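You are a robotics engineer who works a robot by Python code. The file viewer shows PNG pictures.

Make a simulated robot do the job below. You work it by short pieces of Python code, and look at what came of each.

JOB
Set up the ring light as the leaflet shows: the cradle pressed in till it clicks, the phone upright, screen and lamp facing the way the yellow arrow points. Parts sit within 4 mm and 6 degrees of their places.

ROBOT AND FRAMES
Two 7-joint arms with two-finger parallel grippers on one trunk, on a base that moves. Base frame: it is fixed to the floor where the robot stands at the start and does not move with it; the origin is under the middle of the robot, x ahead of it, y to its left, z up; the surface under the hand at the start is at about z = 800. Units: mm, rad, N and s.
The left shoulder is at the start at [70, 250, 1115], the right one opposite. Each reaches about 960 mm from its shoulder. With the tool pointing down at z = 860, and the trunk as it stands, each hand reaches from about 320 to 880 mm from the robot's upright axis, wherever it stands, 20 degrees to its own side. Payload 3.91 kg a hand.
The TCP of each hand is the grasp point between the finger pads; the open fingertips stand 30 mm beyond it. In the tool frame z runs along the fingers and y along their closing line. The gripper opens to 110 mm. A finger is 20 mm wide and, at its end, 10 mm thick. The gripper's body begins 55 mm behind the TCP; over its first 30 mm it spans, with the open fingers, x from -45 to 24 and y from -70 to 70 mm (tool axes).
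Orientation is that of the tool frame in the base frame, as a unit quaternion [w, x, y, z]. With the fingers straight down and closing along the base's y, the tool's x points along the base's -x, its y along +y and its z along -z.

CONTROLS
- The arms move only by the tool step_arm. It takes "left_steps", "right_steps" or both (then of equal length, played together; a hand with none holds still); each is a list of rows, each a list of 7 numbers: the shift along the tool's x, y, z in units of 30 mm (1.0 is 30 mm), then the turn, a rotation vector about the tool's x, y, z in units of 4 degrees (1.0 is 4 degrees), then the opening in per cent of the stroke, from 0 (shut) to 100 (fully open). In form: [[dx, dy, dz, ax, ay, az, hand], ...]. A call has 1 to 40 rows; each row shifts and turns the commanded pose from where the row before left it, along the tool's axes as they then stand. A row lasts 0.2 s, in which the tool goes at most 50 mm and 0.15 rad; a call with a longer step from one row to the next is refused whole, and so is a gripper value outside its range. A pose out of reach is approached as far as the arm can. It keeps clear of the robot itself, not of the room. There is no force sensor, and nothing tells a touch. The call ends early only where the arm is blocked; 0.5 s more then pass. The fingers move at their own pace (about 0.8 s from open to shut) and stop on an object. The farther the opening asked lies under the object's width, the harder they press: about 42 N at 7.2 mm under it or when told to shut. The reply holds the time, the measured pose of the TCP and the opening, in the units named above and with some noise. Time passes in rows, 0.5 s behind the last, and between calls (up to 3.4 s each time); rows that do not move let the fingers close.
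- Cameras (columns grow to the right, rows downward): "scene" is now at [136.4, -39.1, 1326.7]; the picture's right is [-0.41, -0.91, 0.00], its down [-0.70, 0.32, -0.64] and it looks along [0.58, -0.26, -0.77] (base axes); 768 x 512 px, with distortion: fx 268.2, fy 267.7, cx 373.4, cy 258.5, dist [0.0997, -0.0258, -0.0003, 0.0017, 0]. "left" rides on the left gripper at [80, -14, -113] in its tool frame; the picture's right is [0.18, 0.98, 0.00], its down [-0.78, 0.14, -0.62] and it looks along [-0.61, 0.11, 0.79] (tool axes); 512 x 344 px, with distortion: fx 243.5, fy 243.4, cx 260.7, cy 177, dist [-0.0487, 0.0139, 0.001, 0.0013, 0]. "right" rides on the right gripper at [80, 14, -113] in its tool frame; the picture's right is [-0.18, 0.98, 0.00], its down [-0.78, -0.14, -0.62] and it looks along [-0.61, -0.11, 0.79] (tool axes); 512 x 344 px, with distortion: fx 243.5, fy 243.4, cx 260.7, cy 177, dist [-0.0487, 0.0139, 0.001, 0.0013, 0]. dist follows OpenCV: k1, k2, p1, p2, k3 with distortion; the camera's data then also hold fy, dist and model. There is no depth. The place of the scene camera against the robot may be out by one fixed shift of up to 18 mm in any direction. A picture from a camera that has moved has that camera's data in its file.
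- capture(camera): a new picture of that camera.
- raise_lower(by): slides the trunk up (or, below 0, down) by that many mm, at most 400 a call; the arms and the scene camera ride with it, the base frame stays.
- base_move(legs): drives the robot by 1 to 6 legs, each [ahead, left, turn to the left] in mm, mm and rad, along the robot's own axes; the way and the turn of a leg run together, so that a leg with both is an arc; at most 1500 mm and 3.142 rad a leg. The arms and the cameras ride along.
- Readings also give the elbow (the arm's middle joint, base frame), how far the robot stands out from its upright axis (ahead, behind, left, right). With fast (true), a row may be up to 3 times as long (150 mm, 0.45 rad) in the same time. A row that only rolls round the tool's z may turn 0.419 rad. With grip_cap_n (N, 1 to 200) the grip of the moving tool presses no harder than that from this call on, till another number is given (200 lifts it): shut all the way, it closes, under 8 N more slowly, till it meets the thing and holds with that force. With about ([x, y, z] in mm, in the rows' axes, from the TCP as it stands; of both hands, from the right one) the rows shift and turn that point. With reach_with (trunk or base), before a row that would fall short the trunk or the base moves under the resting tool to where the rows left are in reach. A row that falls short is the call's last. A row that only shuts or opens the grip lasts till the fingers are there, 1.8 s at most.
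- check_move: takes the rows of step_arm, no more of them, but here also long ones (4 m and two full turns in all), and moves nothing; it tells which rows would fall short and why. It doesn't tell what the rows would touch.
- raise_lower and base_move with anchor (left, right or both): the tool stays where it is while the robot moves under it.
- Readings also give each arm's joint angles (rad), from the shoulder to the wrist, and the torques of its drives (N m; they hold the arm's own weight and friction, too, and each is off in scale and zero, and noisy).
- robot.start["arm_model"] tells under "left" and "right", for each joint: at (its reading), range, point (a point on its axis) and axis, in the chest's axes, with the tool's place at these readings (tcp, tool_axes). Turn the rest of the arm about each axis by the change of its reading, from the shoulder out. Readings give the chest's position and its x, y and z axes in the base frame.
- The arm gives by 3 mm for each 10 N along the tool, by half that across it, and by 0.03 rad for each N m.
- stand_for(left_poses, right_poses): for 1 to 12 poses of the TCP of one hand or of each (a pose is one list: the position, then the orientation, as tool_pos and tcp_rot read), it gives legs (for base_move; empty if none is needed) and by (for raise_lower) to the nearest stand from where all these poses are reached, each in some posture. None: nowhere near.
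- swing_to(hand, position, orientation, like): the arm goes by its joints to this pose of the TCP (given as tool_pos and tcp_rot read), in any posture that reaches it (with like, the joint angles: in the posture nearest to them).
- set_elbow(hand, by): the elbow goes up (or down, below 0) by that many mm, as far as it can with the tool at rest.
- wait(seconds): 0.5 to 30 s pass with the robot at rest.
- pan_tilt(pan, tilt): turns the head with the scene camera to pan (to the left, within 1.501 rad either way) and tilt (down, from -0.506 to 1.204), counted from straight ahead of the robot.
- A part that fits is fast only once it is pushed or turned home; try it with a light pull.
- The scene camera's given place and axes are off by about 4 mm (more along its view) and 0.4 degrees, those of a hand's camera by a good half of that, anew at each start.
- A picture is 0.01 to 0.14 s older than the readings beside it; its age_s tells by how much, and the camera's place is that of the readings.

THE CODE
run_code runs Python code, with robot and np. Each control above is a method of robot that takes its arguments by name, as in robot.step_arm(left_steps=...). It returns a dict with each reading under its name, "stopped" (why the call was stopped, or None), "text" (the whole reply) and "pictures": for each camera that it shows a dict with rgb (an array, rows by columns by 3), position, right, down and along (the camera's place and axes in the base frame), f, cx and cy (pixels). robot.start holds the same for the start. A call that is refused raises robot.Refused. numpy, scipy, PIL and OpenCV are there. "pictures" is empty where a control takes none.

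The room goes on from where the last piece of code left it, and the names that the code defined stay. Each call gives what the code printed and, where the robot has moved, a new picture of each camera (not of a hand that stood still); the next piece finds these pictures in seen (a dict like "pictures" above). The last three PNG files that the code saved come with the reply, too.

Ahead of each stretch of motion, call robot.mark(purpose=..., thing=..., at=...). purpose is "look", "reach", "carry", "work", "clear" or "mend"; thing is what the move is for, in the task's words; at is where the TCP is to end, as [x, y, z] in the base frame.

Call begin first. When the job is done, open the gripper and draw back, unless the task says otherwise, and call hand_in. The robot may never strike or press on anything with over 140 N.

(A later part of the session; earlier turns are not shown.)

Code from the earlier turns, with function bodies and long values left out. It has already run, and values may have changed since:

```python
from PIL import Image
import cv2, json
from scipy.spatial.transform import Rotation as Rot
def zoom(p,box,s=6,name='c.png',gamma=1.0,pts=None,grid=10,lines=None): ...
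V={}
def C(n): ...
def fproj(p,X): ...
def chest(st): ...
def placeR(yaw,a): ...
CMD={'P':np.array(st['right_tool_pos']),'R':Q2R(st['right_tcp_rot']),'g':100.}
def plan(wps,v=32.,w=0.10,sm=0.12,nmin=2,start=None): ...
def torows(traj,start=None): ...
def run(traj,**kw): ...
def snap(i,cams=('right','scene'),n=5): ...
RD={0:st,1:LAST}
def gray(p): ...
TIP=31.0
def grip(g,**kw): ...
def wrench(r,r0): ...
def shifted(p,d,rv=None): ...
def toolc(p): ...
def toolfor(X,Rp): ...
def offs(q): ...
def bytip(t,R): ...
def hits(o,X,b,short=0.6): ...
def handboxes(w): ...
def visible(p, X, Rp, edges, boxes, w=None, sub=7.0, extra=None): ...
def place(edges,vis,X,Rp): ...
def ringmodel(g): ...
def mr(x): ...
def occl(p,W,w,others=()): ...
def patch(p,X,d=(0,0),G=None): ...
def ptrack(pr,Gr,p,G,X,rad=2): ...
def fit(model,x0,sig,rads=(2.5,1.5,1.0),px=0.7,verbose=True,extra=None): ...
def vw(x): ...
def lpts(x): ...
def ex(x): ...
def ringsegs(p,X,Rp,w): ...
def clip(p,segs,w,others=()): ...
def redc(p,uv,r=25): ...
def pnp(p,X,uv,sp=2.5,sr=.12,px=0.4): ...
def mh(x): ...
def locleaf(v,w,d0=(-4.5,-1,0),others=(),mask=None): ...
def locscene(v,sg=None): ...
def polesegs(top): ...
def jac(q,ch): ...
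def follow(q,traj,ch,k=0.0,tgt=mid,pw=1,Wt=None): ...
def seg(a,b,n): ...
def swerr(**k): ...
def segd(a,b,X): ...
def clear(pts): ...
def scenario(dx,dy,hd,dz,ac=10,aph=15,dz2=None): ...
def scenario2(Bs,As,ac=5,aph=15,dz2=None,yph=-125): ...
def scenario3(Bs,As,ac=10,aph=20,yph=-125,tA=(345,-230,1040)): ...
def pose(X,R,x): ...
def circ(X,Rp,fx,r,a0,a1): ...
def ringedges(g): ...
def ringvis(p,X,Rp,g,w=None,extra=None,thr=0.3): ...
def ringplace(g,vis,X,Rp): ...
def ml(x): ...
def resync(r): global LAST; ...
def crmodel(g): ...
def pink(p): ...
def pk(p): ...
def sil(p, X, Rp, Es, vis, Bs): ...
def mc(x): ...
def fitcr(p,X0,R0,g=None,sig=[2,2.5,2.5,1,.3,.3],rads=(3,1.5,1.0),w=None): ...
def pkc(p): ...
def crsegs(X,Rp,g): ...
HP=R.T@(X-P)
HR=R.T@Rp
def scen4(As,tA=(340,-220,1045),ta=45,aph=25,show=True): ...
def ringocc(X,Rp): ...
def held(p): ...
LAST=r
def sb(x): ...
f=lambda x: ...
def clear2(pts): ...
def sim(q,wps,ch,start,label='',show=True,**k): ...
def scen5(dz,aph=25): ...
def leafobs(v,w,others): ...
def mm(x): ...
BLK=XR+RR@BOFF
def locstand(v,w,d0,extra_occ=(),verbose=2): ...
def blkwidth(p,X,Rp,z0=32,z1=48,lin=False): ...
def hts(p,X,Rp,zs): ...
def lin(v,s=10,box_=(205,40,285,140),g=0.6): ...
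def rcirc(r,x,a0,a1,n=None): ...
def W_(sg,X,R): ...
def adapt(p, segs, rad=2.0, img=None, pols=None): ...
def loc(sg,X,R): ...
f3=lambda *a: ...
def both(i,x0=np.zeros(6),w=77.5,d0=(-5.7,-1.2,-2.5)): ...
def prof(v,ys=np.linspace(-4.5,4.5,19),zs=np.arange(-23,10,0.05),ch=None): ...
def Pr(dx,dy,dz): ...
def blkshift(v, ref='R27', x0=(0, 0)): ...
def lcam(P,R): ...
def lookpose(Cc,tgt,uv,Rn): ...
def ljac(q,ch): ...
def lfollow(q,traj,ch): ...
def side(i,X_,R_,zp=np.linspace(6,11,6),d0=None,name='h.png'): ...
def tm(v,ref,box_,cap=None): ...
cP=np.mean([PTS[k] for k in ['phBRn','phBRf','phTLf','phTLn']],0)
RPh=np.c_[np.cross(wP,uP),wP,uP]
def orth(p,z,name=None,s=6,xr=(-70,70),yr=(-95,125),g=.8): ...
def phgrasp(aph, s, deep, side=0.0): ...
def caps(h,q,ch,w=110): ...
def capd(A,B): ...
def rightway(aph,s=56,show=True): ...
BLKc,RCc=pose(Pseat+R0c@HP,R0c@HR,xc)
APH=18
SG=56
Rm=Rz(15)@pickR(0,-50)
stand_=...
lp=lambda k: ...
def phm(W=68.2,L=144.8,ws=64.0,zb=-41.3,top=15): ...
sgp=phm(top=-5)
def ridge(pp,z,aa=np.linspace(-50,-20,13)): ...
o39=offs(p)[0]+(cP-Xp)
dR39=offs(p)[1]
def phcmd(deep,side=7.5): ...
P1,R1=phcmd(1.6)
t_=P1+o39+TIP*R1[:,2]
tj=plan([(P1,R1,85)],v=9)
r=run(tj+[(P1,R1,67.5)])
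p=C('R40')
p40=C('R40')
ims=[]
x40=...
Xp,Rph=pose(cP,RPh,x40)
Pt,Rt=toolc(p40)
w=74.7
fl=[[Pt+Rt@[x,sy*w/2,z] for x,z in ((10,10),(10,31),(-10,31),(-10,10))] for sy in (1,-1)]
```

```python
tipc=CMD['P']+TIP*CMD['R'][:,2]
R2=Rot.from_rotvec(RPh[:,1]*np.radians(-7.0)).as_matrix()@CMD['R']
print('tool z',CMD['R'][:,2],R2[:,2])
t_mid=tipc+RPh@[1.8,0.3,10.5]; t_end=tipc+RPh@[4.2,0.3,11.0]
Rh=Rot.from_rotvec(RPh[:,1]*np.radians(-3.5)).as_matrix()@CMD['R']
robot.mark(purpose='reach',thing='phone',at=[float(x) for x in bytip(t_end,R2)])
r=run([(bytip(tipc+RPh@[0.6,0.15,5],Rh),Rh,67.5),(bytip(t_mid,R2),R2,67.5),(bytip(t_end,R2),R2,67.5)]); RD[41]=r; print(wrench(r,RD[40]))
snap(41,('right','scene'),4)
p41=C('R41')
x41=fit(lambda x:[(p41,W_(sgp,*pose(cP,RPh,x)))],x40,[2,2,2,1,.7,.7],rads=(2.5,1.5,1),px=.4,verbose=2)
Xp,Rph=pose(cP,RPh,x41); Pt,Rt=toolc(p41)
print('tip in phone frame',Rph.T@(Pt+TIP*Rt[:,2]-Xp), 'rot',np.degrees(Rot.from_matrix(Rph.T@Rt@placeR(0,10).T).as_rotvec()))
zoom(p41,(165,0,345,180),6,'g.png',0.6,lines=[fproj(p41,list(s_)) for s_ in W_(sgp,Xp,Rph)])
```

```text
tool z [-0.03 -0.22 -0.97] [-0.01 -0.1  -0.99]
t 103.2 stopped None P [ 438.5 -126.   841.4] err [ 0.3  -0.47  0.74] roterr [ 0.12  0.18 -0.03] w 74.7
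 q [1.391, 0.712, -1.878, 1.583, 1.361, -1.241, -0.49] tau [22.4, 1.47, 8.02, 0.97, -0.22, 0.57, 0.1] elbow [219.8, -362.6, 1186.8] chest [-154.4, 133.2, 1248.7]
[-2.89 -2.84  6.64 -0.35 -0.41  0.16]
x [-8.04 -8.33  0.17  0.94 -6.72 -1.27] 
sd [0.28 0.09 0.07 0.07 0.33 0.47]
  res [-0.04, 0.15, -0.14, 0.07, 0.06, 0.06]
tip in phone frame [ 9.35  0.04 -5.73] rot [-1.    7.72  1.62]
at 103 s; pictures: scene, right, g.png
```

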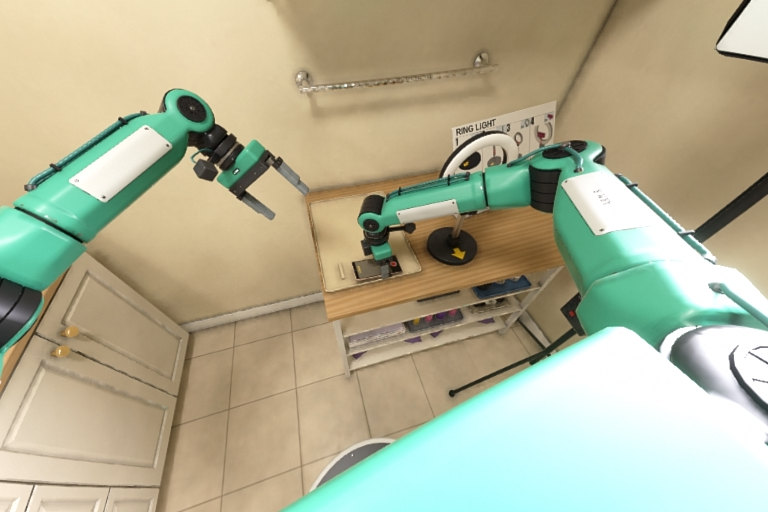

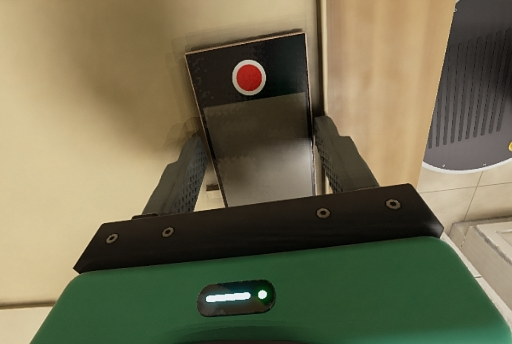

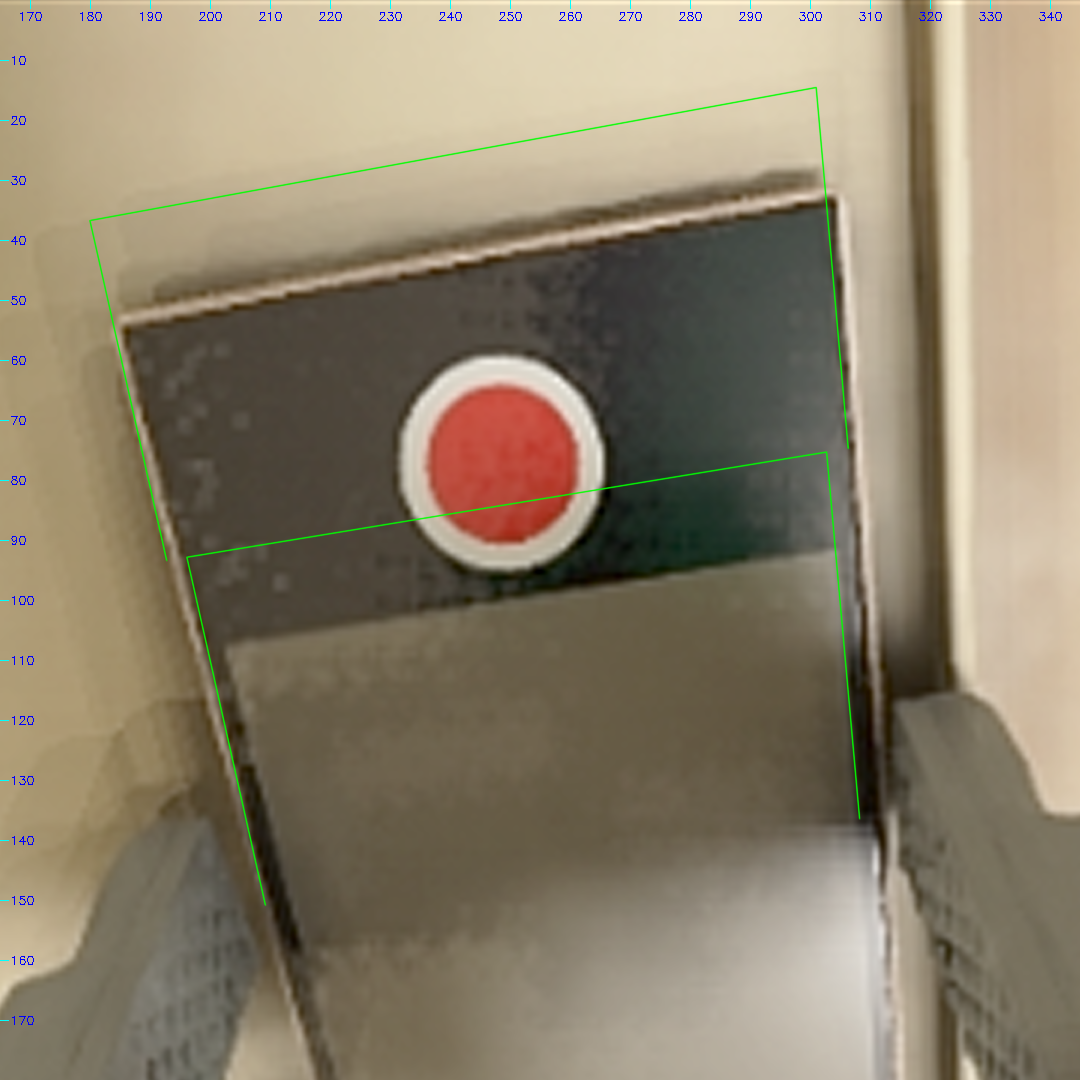

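```python
x41=fit(lambda x:[(p41,W_(sgp,*pose(cP,RPh,x)))],x40+[0,0,9.7,0,0,0],[2,2,2,1,.7,.7],rads=(2.5,1.5,1),px=.4,verbose=2)
Xp,Rph=pose(cP,RPh,x41); Pt,Rt=toolc(p41)
print('tip in phone frame',Rph.T@(Pt+TIP*Rt[:,2]-Xp), 'rot',np.degrees(Rot.from_matrix(Rph.T@Rt@placeR(0,10).T).as_rotvec()), 'tip',Pt+TIP*Rt[:,2])
zoom(p41,(165,0,345,180),6,'g.png',0.6,lines=[fproj(p41,list(s_)) for s_ in W_(sgp,Xp,Rph)])
snap(41,('left',),6); zoom(V['L41'],(205,20,315,130),9,'h.png',0.7)
ims=[]
for v in ('S38','S40','S41'):
    pp=V[v]; s=5;x0,y0,x1,y1=315,230,425,320
    M=np.array([[s,0,-x0*s],[0,s,-y0*s]],float)
    ims.append(cv2.warpAffine(pp['rgb'],M,((x1-x0)*s,(y1-y0)*s),flags=cv2.INTER_CUBIC))
Image.fromarray(np.hstack(ims)).save('f.png')
```

```text
x [-9.06 -8.6   9.25  1.14 -6.98  1.28] 
sd [0.3  0.07 0.05 0.05 0.3  0.38]
  res [-0.07, 0.07, -0.28, -0.31, 0.11, 0.52]
tip in phone frame [  9.24  -0.33 -14.9 ] rot [-1.18  7.98 -0.92] tip [ 438.58 -129.24  811.98]
at 103 s; pictures: g.png, h.png, f.png
```

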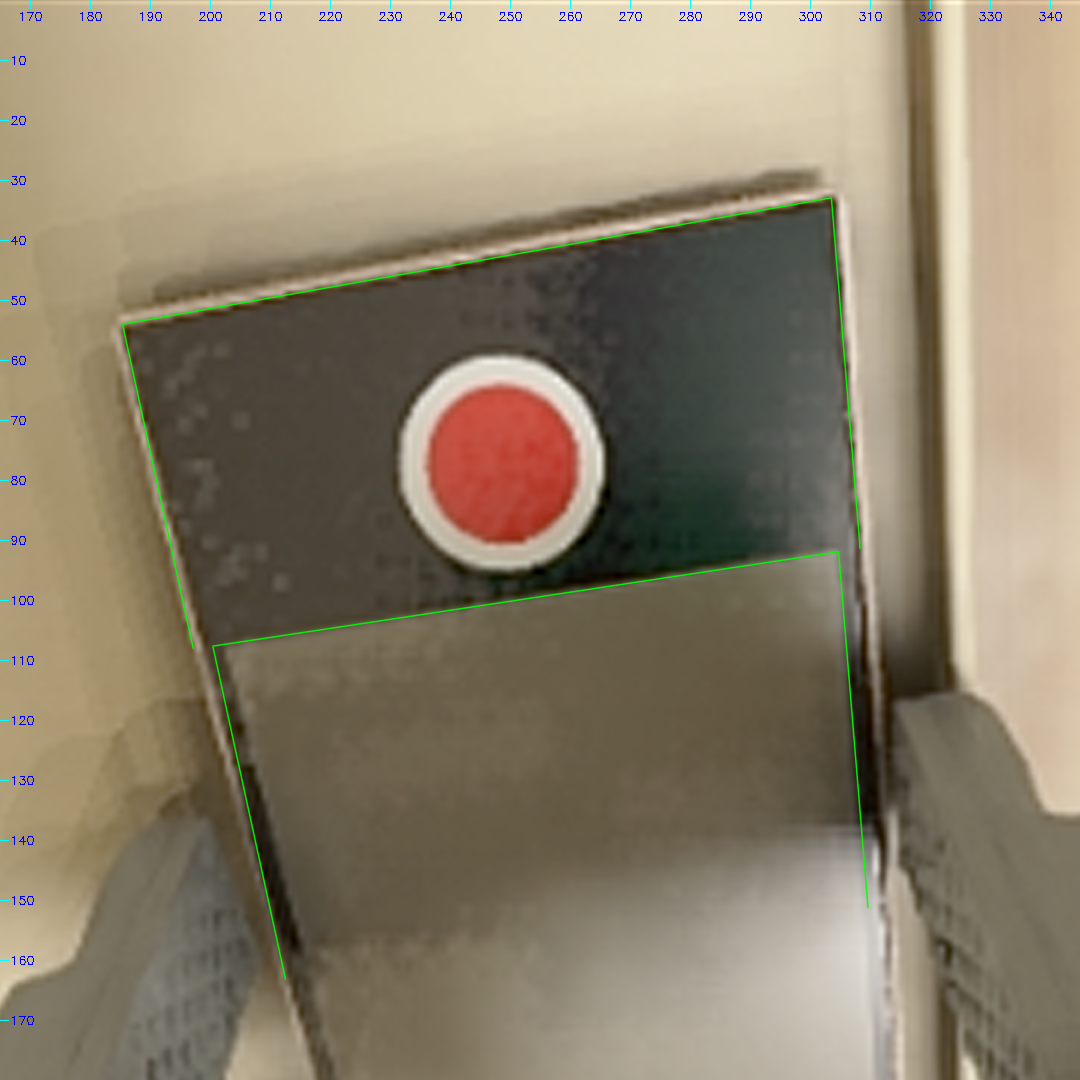

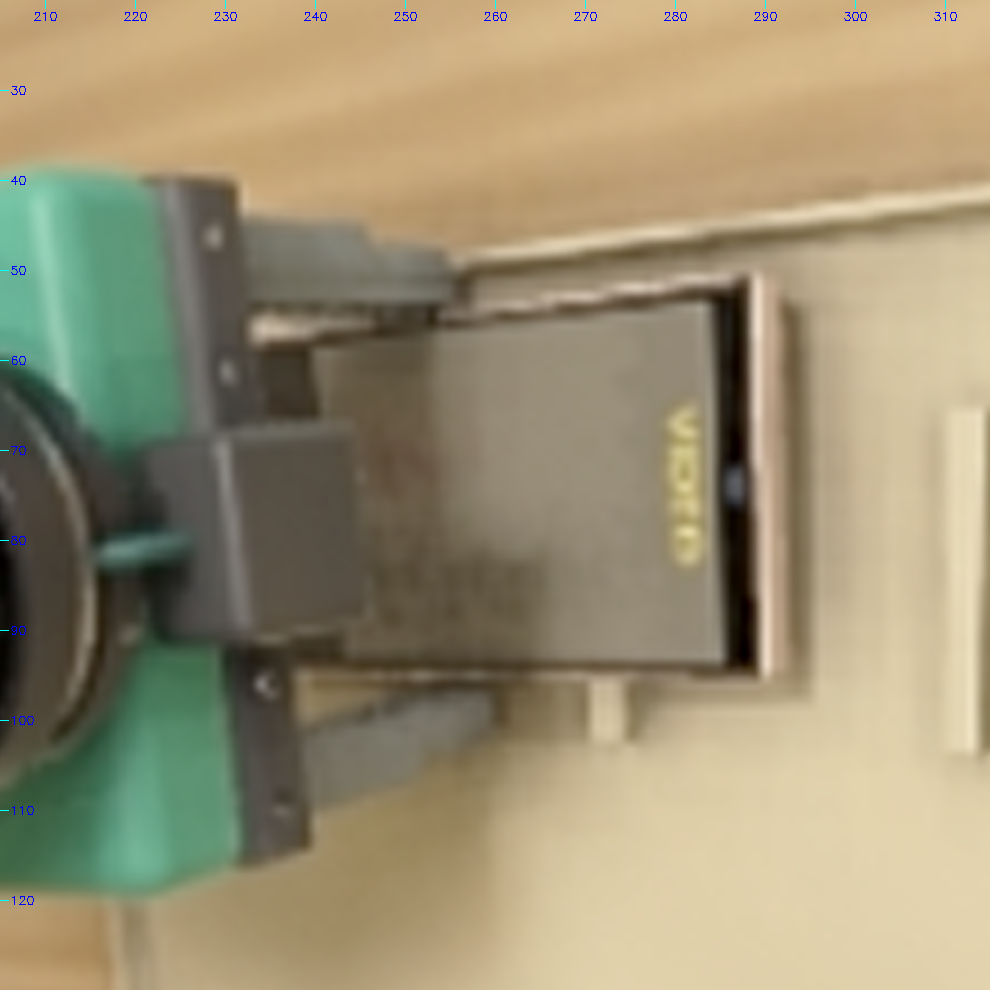

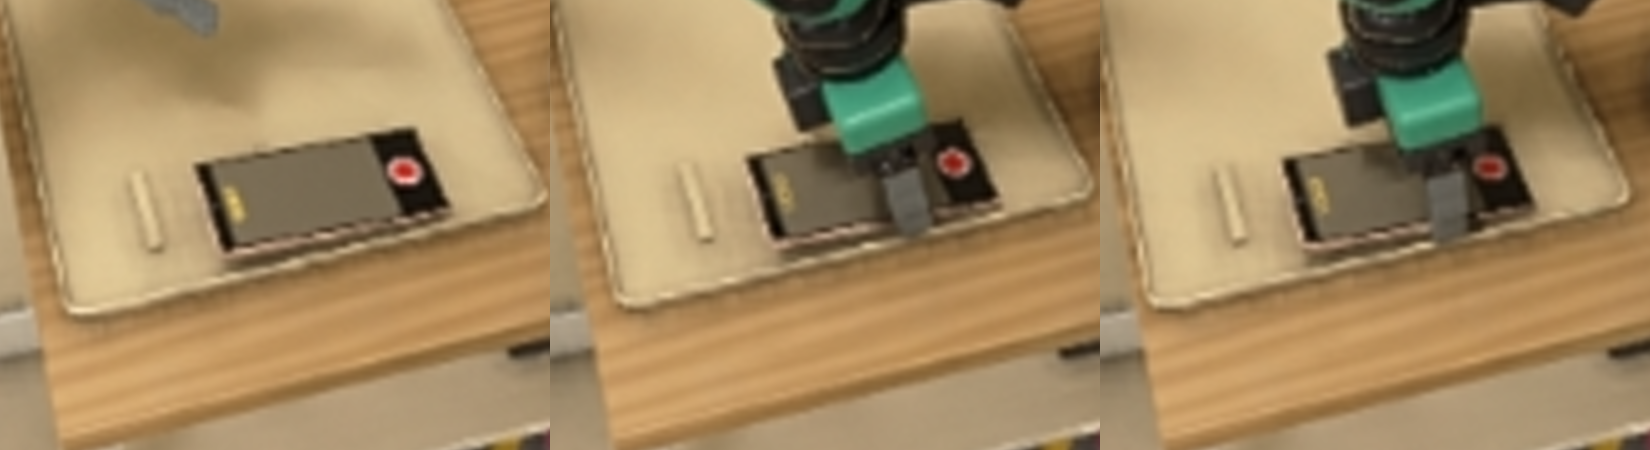

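```python
def polar(pp,segs,bright,X,R):
    out=[]
    for (a,b),d_ in zip(W_(segs,X,R),bright):
        m=(a+b)/2; u=fproj(pp,[a,b,m,m+R@np.array(d_,float)]); t=u[1]-u[0]; out.append(int(np.sign((u[3]-u[2])@np.array([-t[1],t[0]]))))
    return out
brP=[(0,0,-1),(0,0,1),(0,1,0),(0,-1,0),(0,-1,0),(0,1,0)]
def fitph(pp,X,R,sig=(2,2,2,1,.7,.7),rads=(2.5,1.5,1),sg=None,br=None):
    sg=sg or sgp; br=br or brP
    x=fit(lambda x:[(pp,W_(sg,*pose(X,R,x)),gray(pp),polar(pp,sg,br,X,R))],np.zeros(6),sig,rads=rads,px=.4,verbose=2); return pose(X,R,x)
Xp,Rph=fitph(p41,*pose(cP,RPh,x40+[0,0,9.7,0,0,0]))
Pt,Rt=toolc(p41)
print('phone',Xp,RPh.T@(Xp-cP),np.degrees(Rot.from_matrix(RPh.T@Rph).as_rotvec()))
print('tip in phone frame',Rph.T@(Pt+TIP*Rt[:,2]-Xp), 'rot',np.degrees(Rot.from_matrix(Rph.T@Rt@placeR(0,10).T).as_rotvec()), 'tip',Pt+TIP*Rt[:,2])
zoom(p41,(165,0,345,180),6,'g.png',0.6,lines=[fproj(p41,list(s_)) for s_ in W_(sgp,Xp,Rph)])
# left camera: phone and finger tips
l=C('L41'); sgL=[(f3(0,-32,63.4),f3(0,32,63.4)),(f3(0,-34.1,72.4),f3(0,34.1,72.4)),(f3(0,-32,10),f3(0,-32,60)),(f3(0,32,10),f3(0,32,60))]
brL=[(0,0,-1),(0,0,1),(0,1,0),(0,-1,0)]
d=fit(lambda x:[(shifted(l,x),W_(sgL,Xp,Rph),gray(l),polar(l,sgL,brL,Xp,Rph))],np.zeros(3),[4]*3,rads=(3,1.5,1),verbose=2); l=shifted(l,d)
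fl=[[Pt+Rt@[x,sy*y,z] for x,y,z in ((-10,37.35,4),(-10,37.35,31),(-10,47.35,31),(-10,47.35,4))] for sy in (1,-1)]
body=[[Xp+Rph@[x,y,74] for x,y in ((0.4,-35.6),(0.4,35.6),(8.4,35.6),(8.4,-35.6),(0.4,-35.6))]]
zoom(l,(225,35,305,115),12,'h.png',0.7,lines=[fproj(l,f_) for f_ in fl+body]+[fproj(l,list(s_)) for s_ in W_(sgL,Xp,Rph)])
```

```text
x [-0.7   0.68 -0.36  1.1  -0.    0.26] 
sd [0.23 0.05 0.02 0.04 0.26 0.37]
  res [0.02, -0.03, 0.02, -0.13, 0.0, 0.1]
phone [ 440.01 -115.25  815.78] [-0.62 -7.9   9.91] [0.92 1.18 0.31]
tip in phone frame [  2.82  -0.76 -14.27] rot [-0.99 -0.18  0.04] tip [ 438.58 -129.24  811.98]
x [-0.46  3.74  4.16] 
sd [0.27 1.42 2.28]
  res [-0.11, 0.11, 0.07, -0.06]
at 103 s; pictures: g.png, h.png
```

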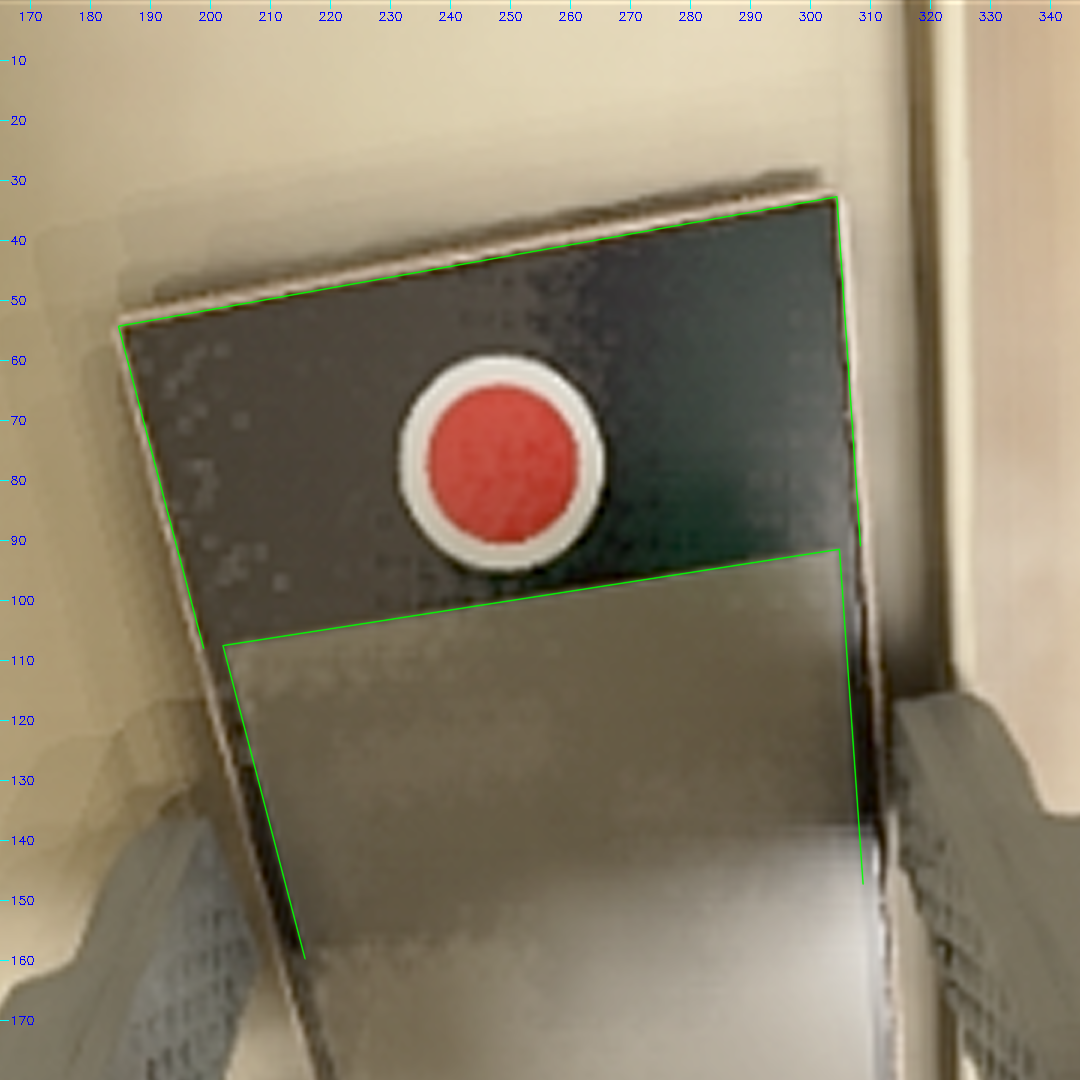

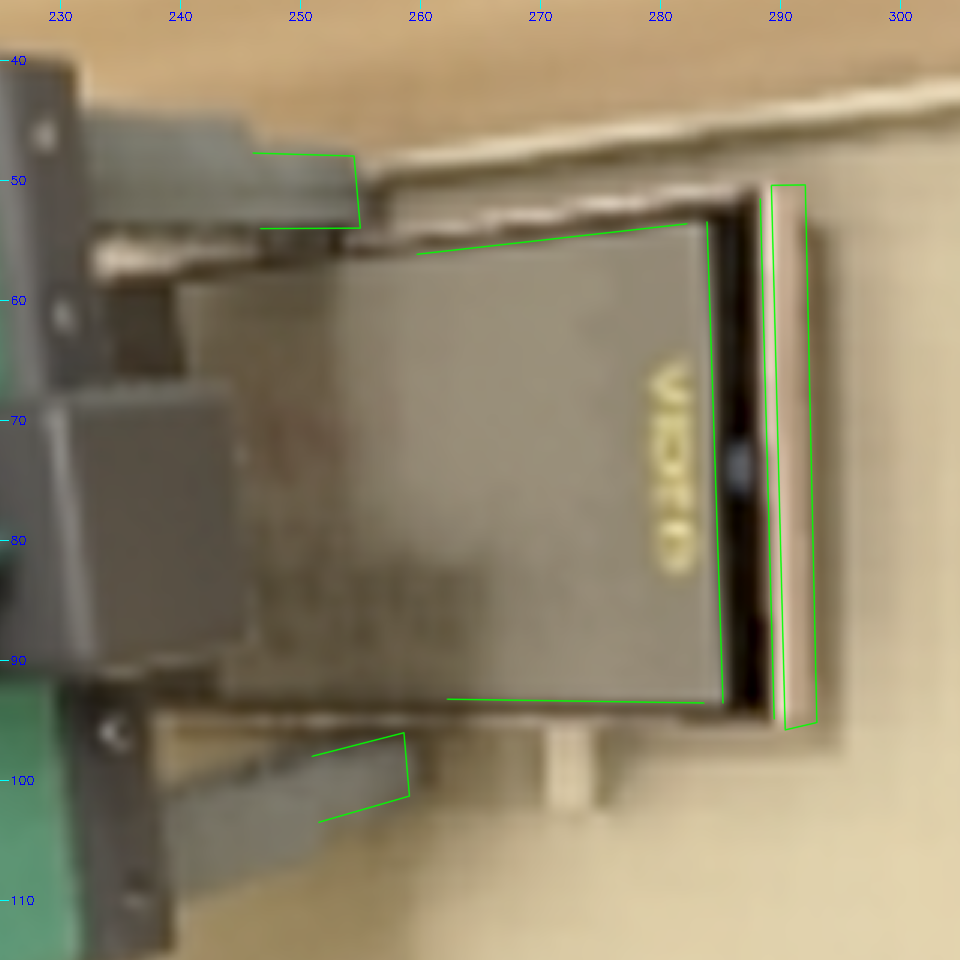

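```python
r=grip(0); RD[42]=r; print(wrench(r,RD[39]))
snap(42,('right',),4); p42=C('R42')
Xp,Rph=fitph(p42,Xp,Rph); Pt,Rt=toolc(p42)
print('tip in phone frame',Rph.T@(Pt+TIP*Rt[:,2]-Xp), 'rot',np.degrees(Rot.from_matrix(Rph.T@Rt@placeR(0,10).T).as_rotvec()))
PH42=(Rt.T@(Xp-Pt),Rt.T@Rph)
zoom(p42,(165,0,345,180),6,'g.png',0.6)
```

```text
t 104.1 stopped None P [ 439.2 -124.6  842.3] err [1.   0.93 1.64] roterr [-0.03  0.37  0.28] w 70.3
 q [1.391, 0.71, -1.878, 1.583, 1.363, -1.243, -0.494] tau [22.53, 1.58, 7.92, 1.08, -0.29, 0.54, 0.05] elbow [218.6, -360.8, 1187.7] chest [-154.2, 133.2, 1248.6]
[-1.24 -2.18  7.58 -0.3   0.08  0.07]
x [ 0.93 -0.37  0.72 -0.18  0.2  -0.08] 
sd [0.24 0.05 0.02 0.04 0.27 0.36]
  res [0.02, -0.04, 0.01, -0.17, 0.01, 0.09]
tip in phone frame [  2.96   0.28 -14.11] rot [-0.99 -0.26  0.26]
at 104 s; pictures: scene, right, g.png
```

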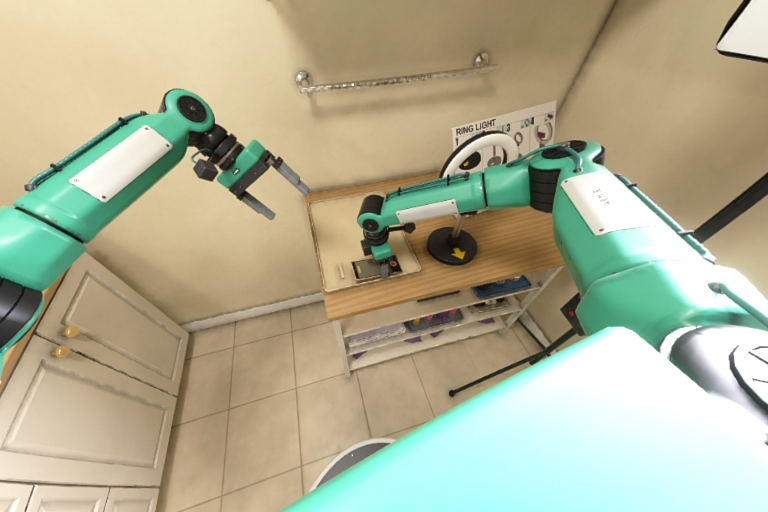

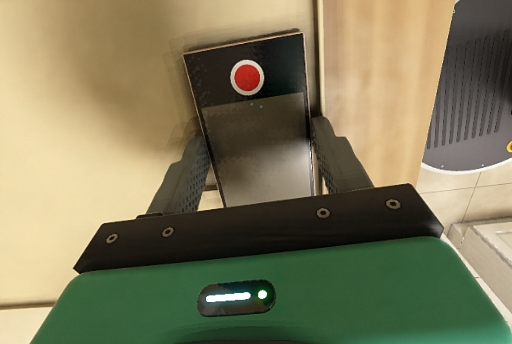

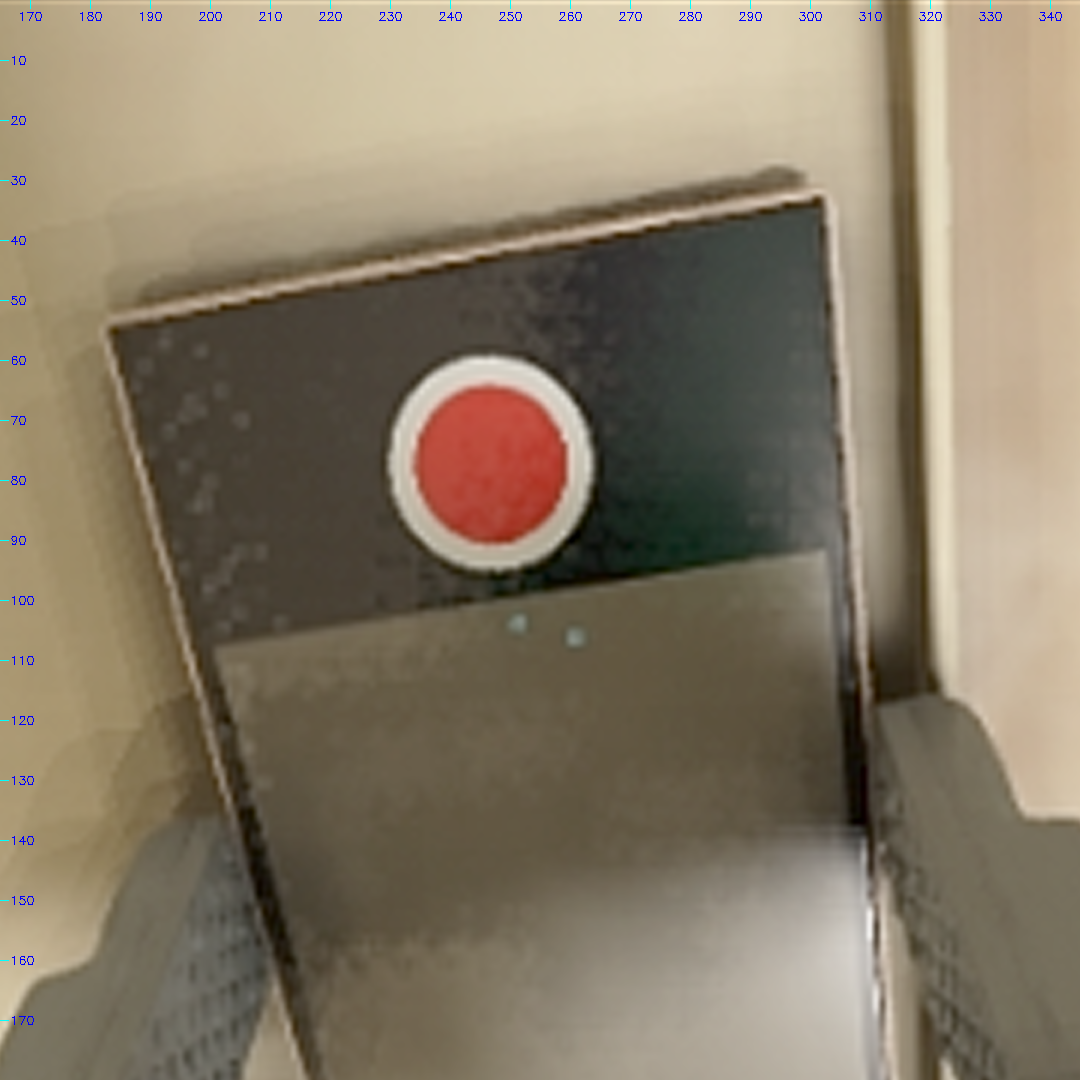

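```python
robot.mark(purpose='carry',thing='phone',at=[float(x) for x in bytip(BLKc+RCc@[0,0,4.5+59.5],RCc@placeR(0,10))])
Pl=CMD['P'].copy(); Rl=CMD['R'].copy()
r=run([(Pl+[0,0,z],Rl,0) for z in (3,8,15)]); RD[43]=r; print(wrench(r,RD[39]))
snap(43,('right','left'),4); p43=C('R43'); Pt,Rt=toolc(p43)
Xp,Rph=fitph(p43,Pt+Rt@PH42[0],Rt@PH42[1],sig=(2,2,2,1,2,1))
print('tip in phone frame',Rph.T@(Pt+TIP*Rt[:,2]-Xp), 'rot',np.degrees(Rot.from_matrix(Rph.T@Rt@placeR(0,10).T).as_rotvec()))
zoom(p43,(165,0,345,180),6,'g.png',0.6,lines=[fproj(p43,list(s_)) for s_ in W_(sgp,Xp,Rph)])
zoom(V['L43'],(205,20,315,130),9,'h.png',0.7)
```

```text
t 105.1 stopped None P [ 438.1 -125.   855.3] err [-0.1   0.53 -0.36] roterr [-0.22 -0.11  0.31] w 70.3
 q [1.417, 0.719, -1.885, 1.609, 1.368, -1.253, -0.478] tau [26.45, 2.59, 9.79, 0.83, -0.3, -0.24, -0.02] elbow [221.7, -367.9, 1194.4] chest [-153.8, 133.5, 1249.8]
[-1.49 -0.5  -0.6  -0.12 -0.44  0.03]
x [-0.06 -0.02 -0.03  0.03  0.03 -0.  ] 
sd [0.25 0.05 0.02 0.04 0.28 0.39]
  res [0.01, -0.04, 0.01, -0.16, 0.01, 0.09]
tip in phone frame [  3.03   0.3  -14.08] rot [-1.02 -0.3   0.26]
at 105 s; pictures: scene, right, g.png, h.png
```

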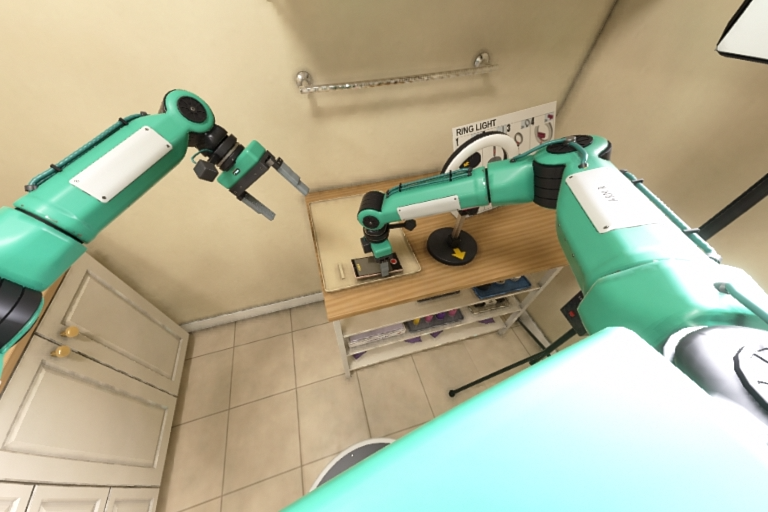

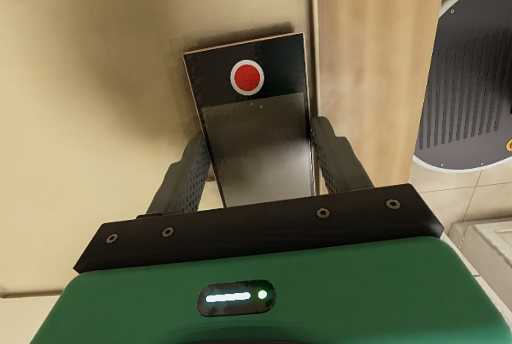

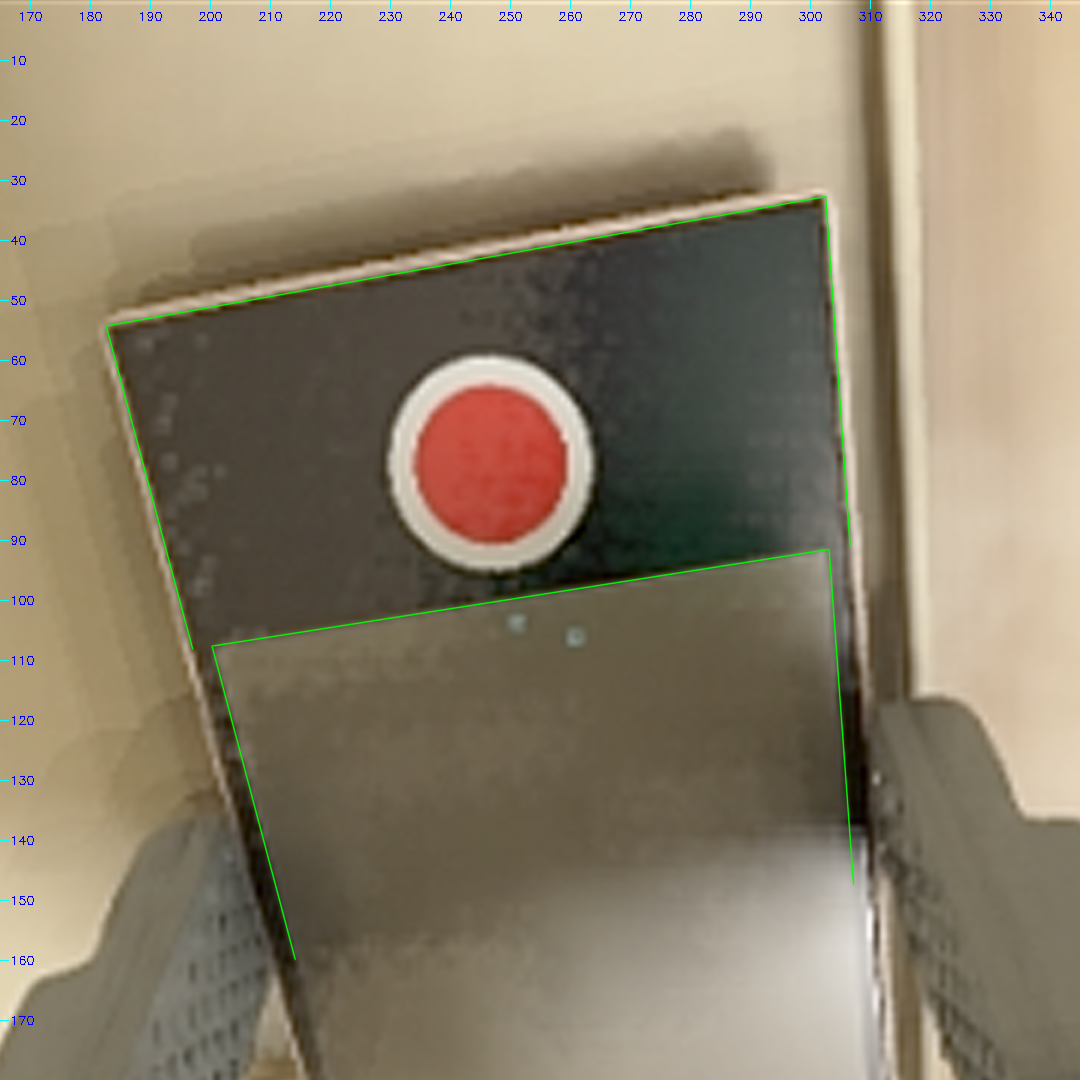

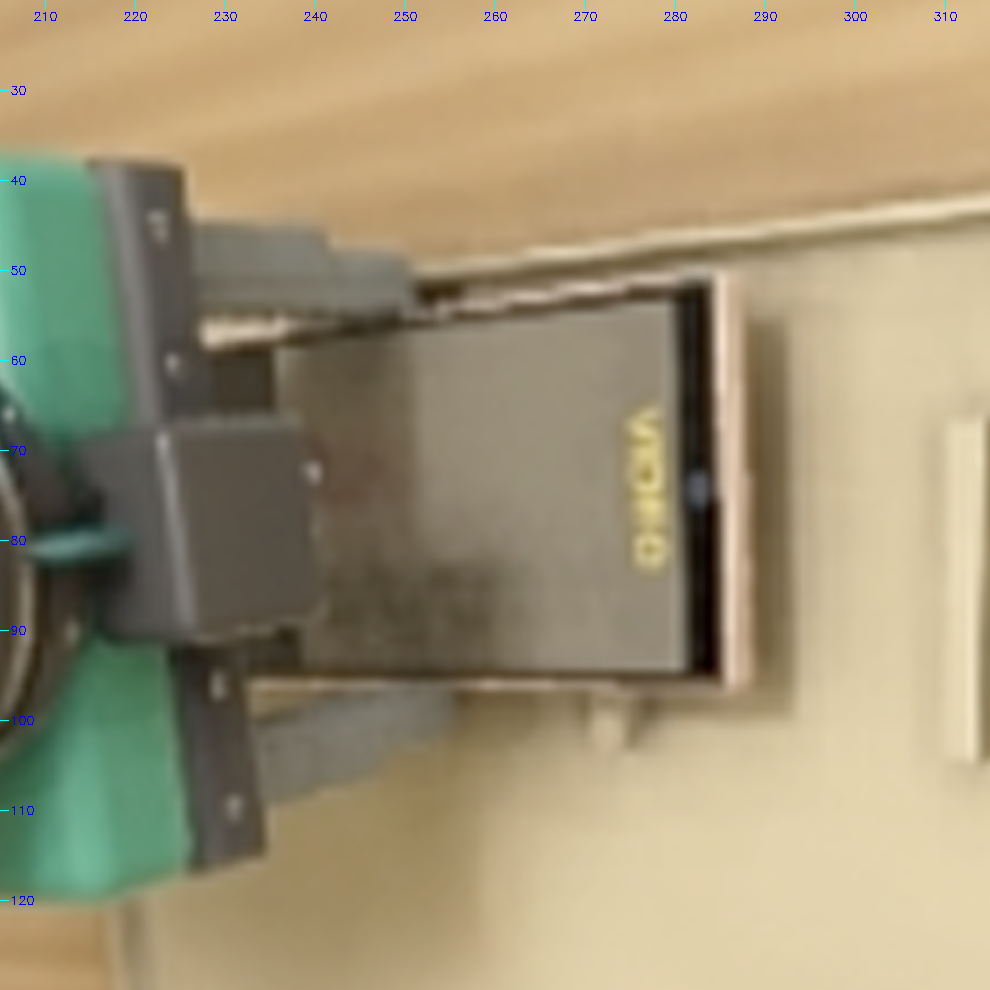

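```python
HPc,HRc=HP.copy(),HR.copy()
PB=f3(4.3,0,-73.55)
HP=Rt.T@(Xp+Rph@PB-Pt); HR=Rt.T@Rph; print(HP,np.degrees(Rot.from_matrix(HR.T@placeR(0,10).T).as_rotvec()))
def phcaps(P,R):
    X=P+R@HP; Rq=R@HR
    return [(X+Rq@[0,y,3],X+Rq@[0,y,144],6) for y in (-32,-16,0,16,32)]
def Pph(dx,dy,dz): return toolfor(BLKc+RCc@[dx,dy,26.7+dz],RCc)
Ph,Rh_=Pph(0,0,9)
ch=chest(LAST); AL=caps('left',np.array(LAST['left_joint angles']),ch)
stand2=[(a+[3,0,2],b+[3,0,2],r_) for a,b,r_ in stand_]
def tryway(wps,v=30,w=0.095):
    tj=plan(wps,v=v,w=w,sm=.25); o=follow(LAST['right_joint angles'],tj,ch)
    sim(np.array(LAST['right_joint angles']),wps,ch,CMD,'carry',v=v,w=w,sm=.25)
    print(' hand-stand',[round(capd(caps('right',a[0],ch,71),stand2)) for a in o])
    print(' phone-stand',[round(capd(phcaps(P,R),stand2)) for P,R,g in tj])
    print(' left',[round(capd(caps('right',a[0],ch,71)+phcaps(P,R),AL)) for a,(P,R,g) in zip(o,tj)])
    print(' phone low',[round(min(min(a[2],b[2]) for a,b,c in phcaps(P,R))) for P,R,g in tj])
    print(' lamp',[round(clear2(a[1])) for a in o])
    return tj
wps=[(CMD['P']+[-4,-4,45],CMD['R']),(bytip((335,-215,1045),Rm),Rm),(Ph+RCc@[-32,12,18],Rh_),(Ph,Rh_)]
tjC=tryway(wps); print(robot.check_move(right_steps=torows(tjC))['text'])
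```

```text
[58.4   0.75 42.28] [-1.02 -0.3   0.26]
  carry     n 28 clear   57 lamp   57 margin 0.07 (j4) err 0 [ 1.6   1.74 -1.97  2.25 -0.32 -0.7   1.79] [-135. -512. 1241.]
 hand-stand [62, 64, 66, 66, 69, 75, 63, 48, 37, 30, 28, 32, 40, 50, 62, 76, 78, 81, 78, 72, 66, 65, 69, 64, 55, 44, 33, 30]
 phone-stand [171, 169, 164, 158, 152, 147, 140, 134, 128, 124, 119, 112, 104, 95, 88, 79, 72, 68, 60, 51, 46, 44, 41, 36, 34, 26, 12, 6]
 left [101, 98, 106, 122, 141, 159, 174, 186, 184, 179, 176, 175, 176, 179, 185, 193, 204, 216, 232, 252, 272, 293, 308, 319, 328, 332, 332, 332]
 phone low [830, 852, 867, 874, 881, 887, 894, 901, 908, 916, 924, 932, 941, 950, 959, 969, 980, 990, 999, 1006, 1014, 1022, 1031, 1040, 1049, 1051, 1044, 1040]
 lamp [116, 103, 88, 77, 70, 66, 62, 60, 58, 57, 57, 57, 58, 60, 62, 65, 68, 72, 77, 82, 87, 92, 98, 103, 107, 106, 100, 97]
every row is in reach
at 105 s; pictures: scene
```

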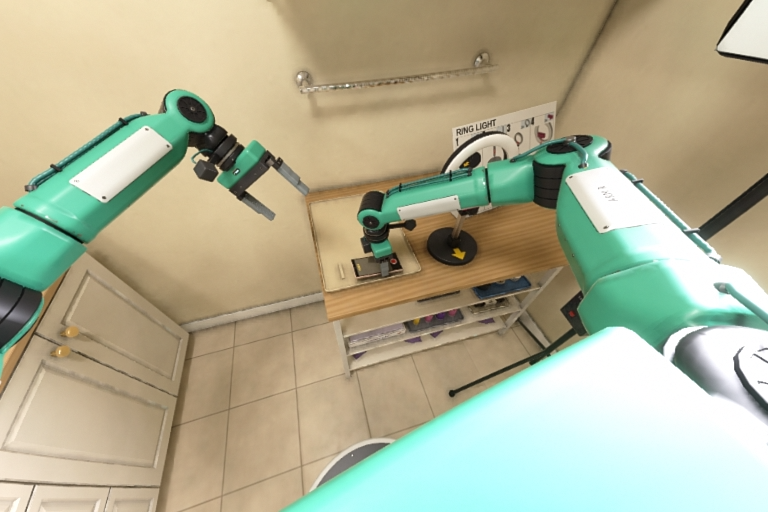

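```python
for mid_,lift in [((340,-190,1030),(-10,0,45)),((345,-185,1010),(-15,0,45)),((345,-195,1000),(-20,0,45))]:
    print(mid_,lift)
    wps=[(CMD['P']+lift,CMD['R']),(bytip(mid_,Rm),Rm),(Ph+RCc@[-34,14,20],Rh_),(Ph,Rh_)]
    tjC=tryway(wps)
```

```text
(340, -190, 1030) (-10, 0, 45)
  carry     n 28 clear   58 lamp   59 margin 0.06 (j4) err 0 [ 1.47  1.73 -1.86  2.25 -0.34 -0.71  1.83] [-132. -513. 1249.]
 hand-stand [63, 67, 70, 74, 77, 81, 73, 60, 50, 43, 40, 42, 48, 57, 67, 79, 92, 92, 85, 74, 67, 63, 66, 65, 56, 44, 33, 30]
 phone-stand [172, 171, 168, 164, 160, 156, 150, 145, 141, 138, 135, 130, 122, 114, 107, 99, 90, 84, 72, 58, 49, 45, 40, 36, 35, 26, 12, 6]
 left [100, 96, 103, 118, 136, 153, 168, 179, 182, 176, 171, 167, 166, 167, 171, 176, 184, 195, 211, 233, 256, 281, 300, 314, 325, 331, 332, 332]
 phone low [830, 851, 866, 873, 878, 884, 890, 896, 902, 909, 916, 923, 931, 939, 948, 957, 966, 976, 986, 996, 1006, 1016, 1028, 1039, 1050, 1052, 1044, 1040]
 lamp [116, 103, 89, 79, 72, 68, 65, 62, 61, 60, 59, 60, 60, 61, 62, 64, 65, 67, 70, 74, 79, 84, 89, 94, 99, 98, 93, 91]
(345, -185, 1010) (-15, 0, 45)
  carry     n 28 clear   59 lamp   63 margin 0.08 (j4) err 0 [ 1.4   1.73 -1.79  2.25 -0.35 -0.71  1.85] [-130. -513. 1253.]
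 hand-stand [64, 68, 72, 76, 78, 83, 76, 64, 54, 47, 43, 44, 48, 55, 65, 76, 89, 95, 86, 73, 61, 56, 59, 64, 55, 44, 33, 30]
 phone-stand [172, 171, 168, 164, 161, 158, 156, 152, 148, 146, 143, 138, 130, 122, 114, 105, 94, 84, 71, 56, 45, 42, 38, 33, 33, 26, 12, 6]
 left [101, 97, 104, 119, 136, 153, 168, 180, 187, 181, 176, 172, 170, 170, 172, 176, 182, 191, 206, 227, 251, 276, 298, 312, 324, 331, 332, 332]
 phone low [830, 850, 865, 871, 875, 879, 884, 889, 894, 899, 905, 911, 918, 925, 932, 940, 948, 957, 968, 980, 993, 1006, 1020, 1035, 1048, 1051, 1044, 1040]
 lamp [116, 102, 88, 79, 73, 70, 67, 65, 64, 63, 63, 63, 64, 64, 65, 66, 67, 69, 70, 72, 75, 79, 85, 90, 95, 94, 90, 88]
(345, -195, 1000) (-20, 0, 45)
  carry     n 28 clear   59 lamp   64 margin 0.09 (j4) err 0 [ 1.4   1.73 -1.8   2.25 -0.35 -0.71  1.84] [-130. -513. 1253.]
 hand-stand [64, 70, 74, 77, 80, 83, 75, 62, 52, 45, 41, 41, 46, 53, 63, 74, 86, 92, 83, 66, 54, 50, 56, 64, 55, 44, 33, 30]
 phone-stand [172, 170, 167, 163, 159, 156, 154, 152, 149, 147, 143, 137, 129, 119, 109, 99, 87, 76, 63, 50, 41, 39, 36, 32, 33, 26, 12, 6]
 left [101, 98, 105, 121, 138, 156, 172, 185, 194, 189, 184, 181, 179, 180, 182, 186, 193, 201, 215, 235, 257, 280, 302, 314, 325, 331, 332, 332]
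 phone low [829, 849, 864, 870, 873, 877, 881, 885, 889, 894, 899, 905, 911, 917, 924, 931, 939, 947, 958, 972, 986, 1001, 1016, 1032, 1047, 1051, 1044, 1040]
 lamp [115, 101, 88, 79, 73, 70, 67, 65, 64, 64, 64, 64, 64, 65, 67, 67, 68, 70, 71, 73, 76, 80, 85, 90, 95, 94, 90, 88]
at 105 s; pictures: none, as the robot has not moved
```

```python
wps=[(CMD['P']+[-15,0,45],CMD['R']),(bytip((345,-185,1010),Rm),Rm),(Ph+RCc@[-34,14,20],Rh_),(Ph,Rh_)]
tjC=plan(wps,v=30,w=0.095,sm=.25)
txt=robot.check_move(right_steps=torows(tjC))['text']; print(txt)
if 'every row is in reach' in txt:
    robot.mark(purpose='carry',thing='phone',at=[float(x) for x in Pph(0,0,-22.2)[0]])
    r=run(tjC); RD[44]=r
    snap(44,('right','scene','left'),6)
    l=C('L44'); u=fproj(l,BLK+[0,0,30])[0]; print(u)
    zoom(l,(int(u[0])-40,int(u[1])-30,int(u[0])+35,int(u[1])+30),14,'h.png',0.8)
    zoom(V['R44'],(160,0,340,120),7,'g.png',0.7)
```

```text
every row is in reach
t 111.1 stopped None P [ 360.  -371.5 1100.1] err [-1.3   0.17 -1.31] roterr [ 0.34 -0.19  0.1 ] w 70.2
 q [1.368, 1.73, -1.761, 2.265, -0.353, -0.719, 1.855] tau [6.87, 5.55, 9.98, 2.17, -0.95, -0.45, -0.04] elbow [-134.4, -513.4, 1252.9] chest [-156.0, 132.9, 1248.9]
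[77.31 87.11]
at 111 s; pictures: scene, right, h.png, g.png
```

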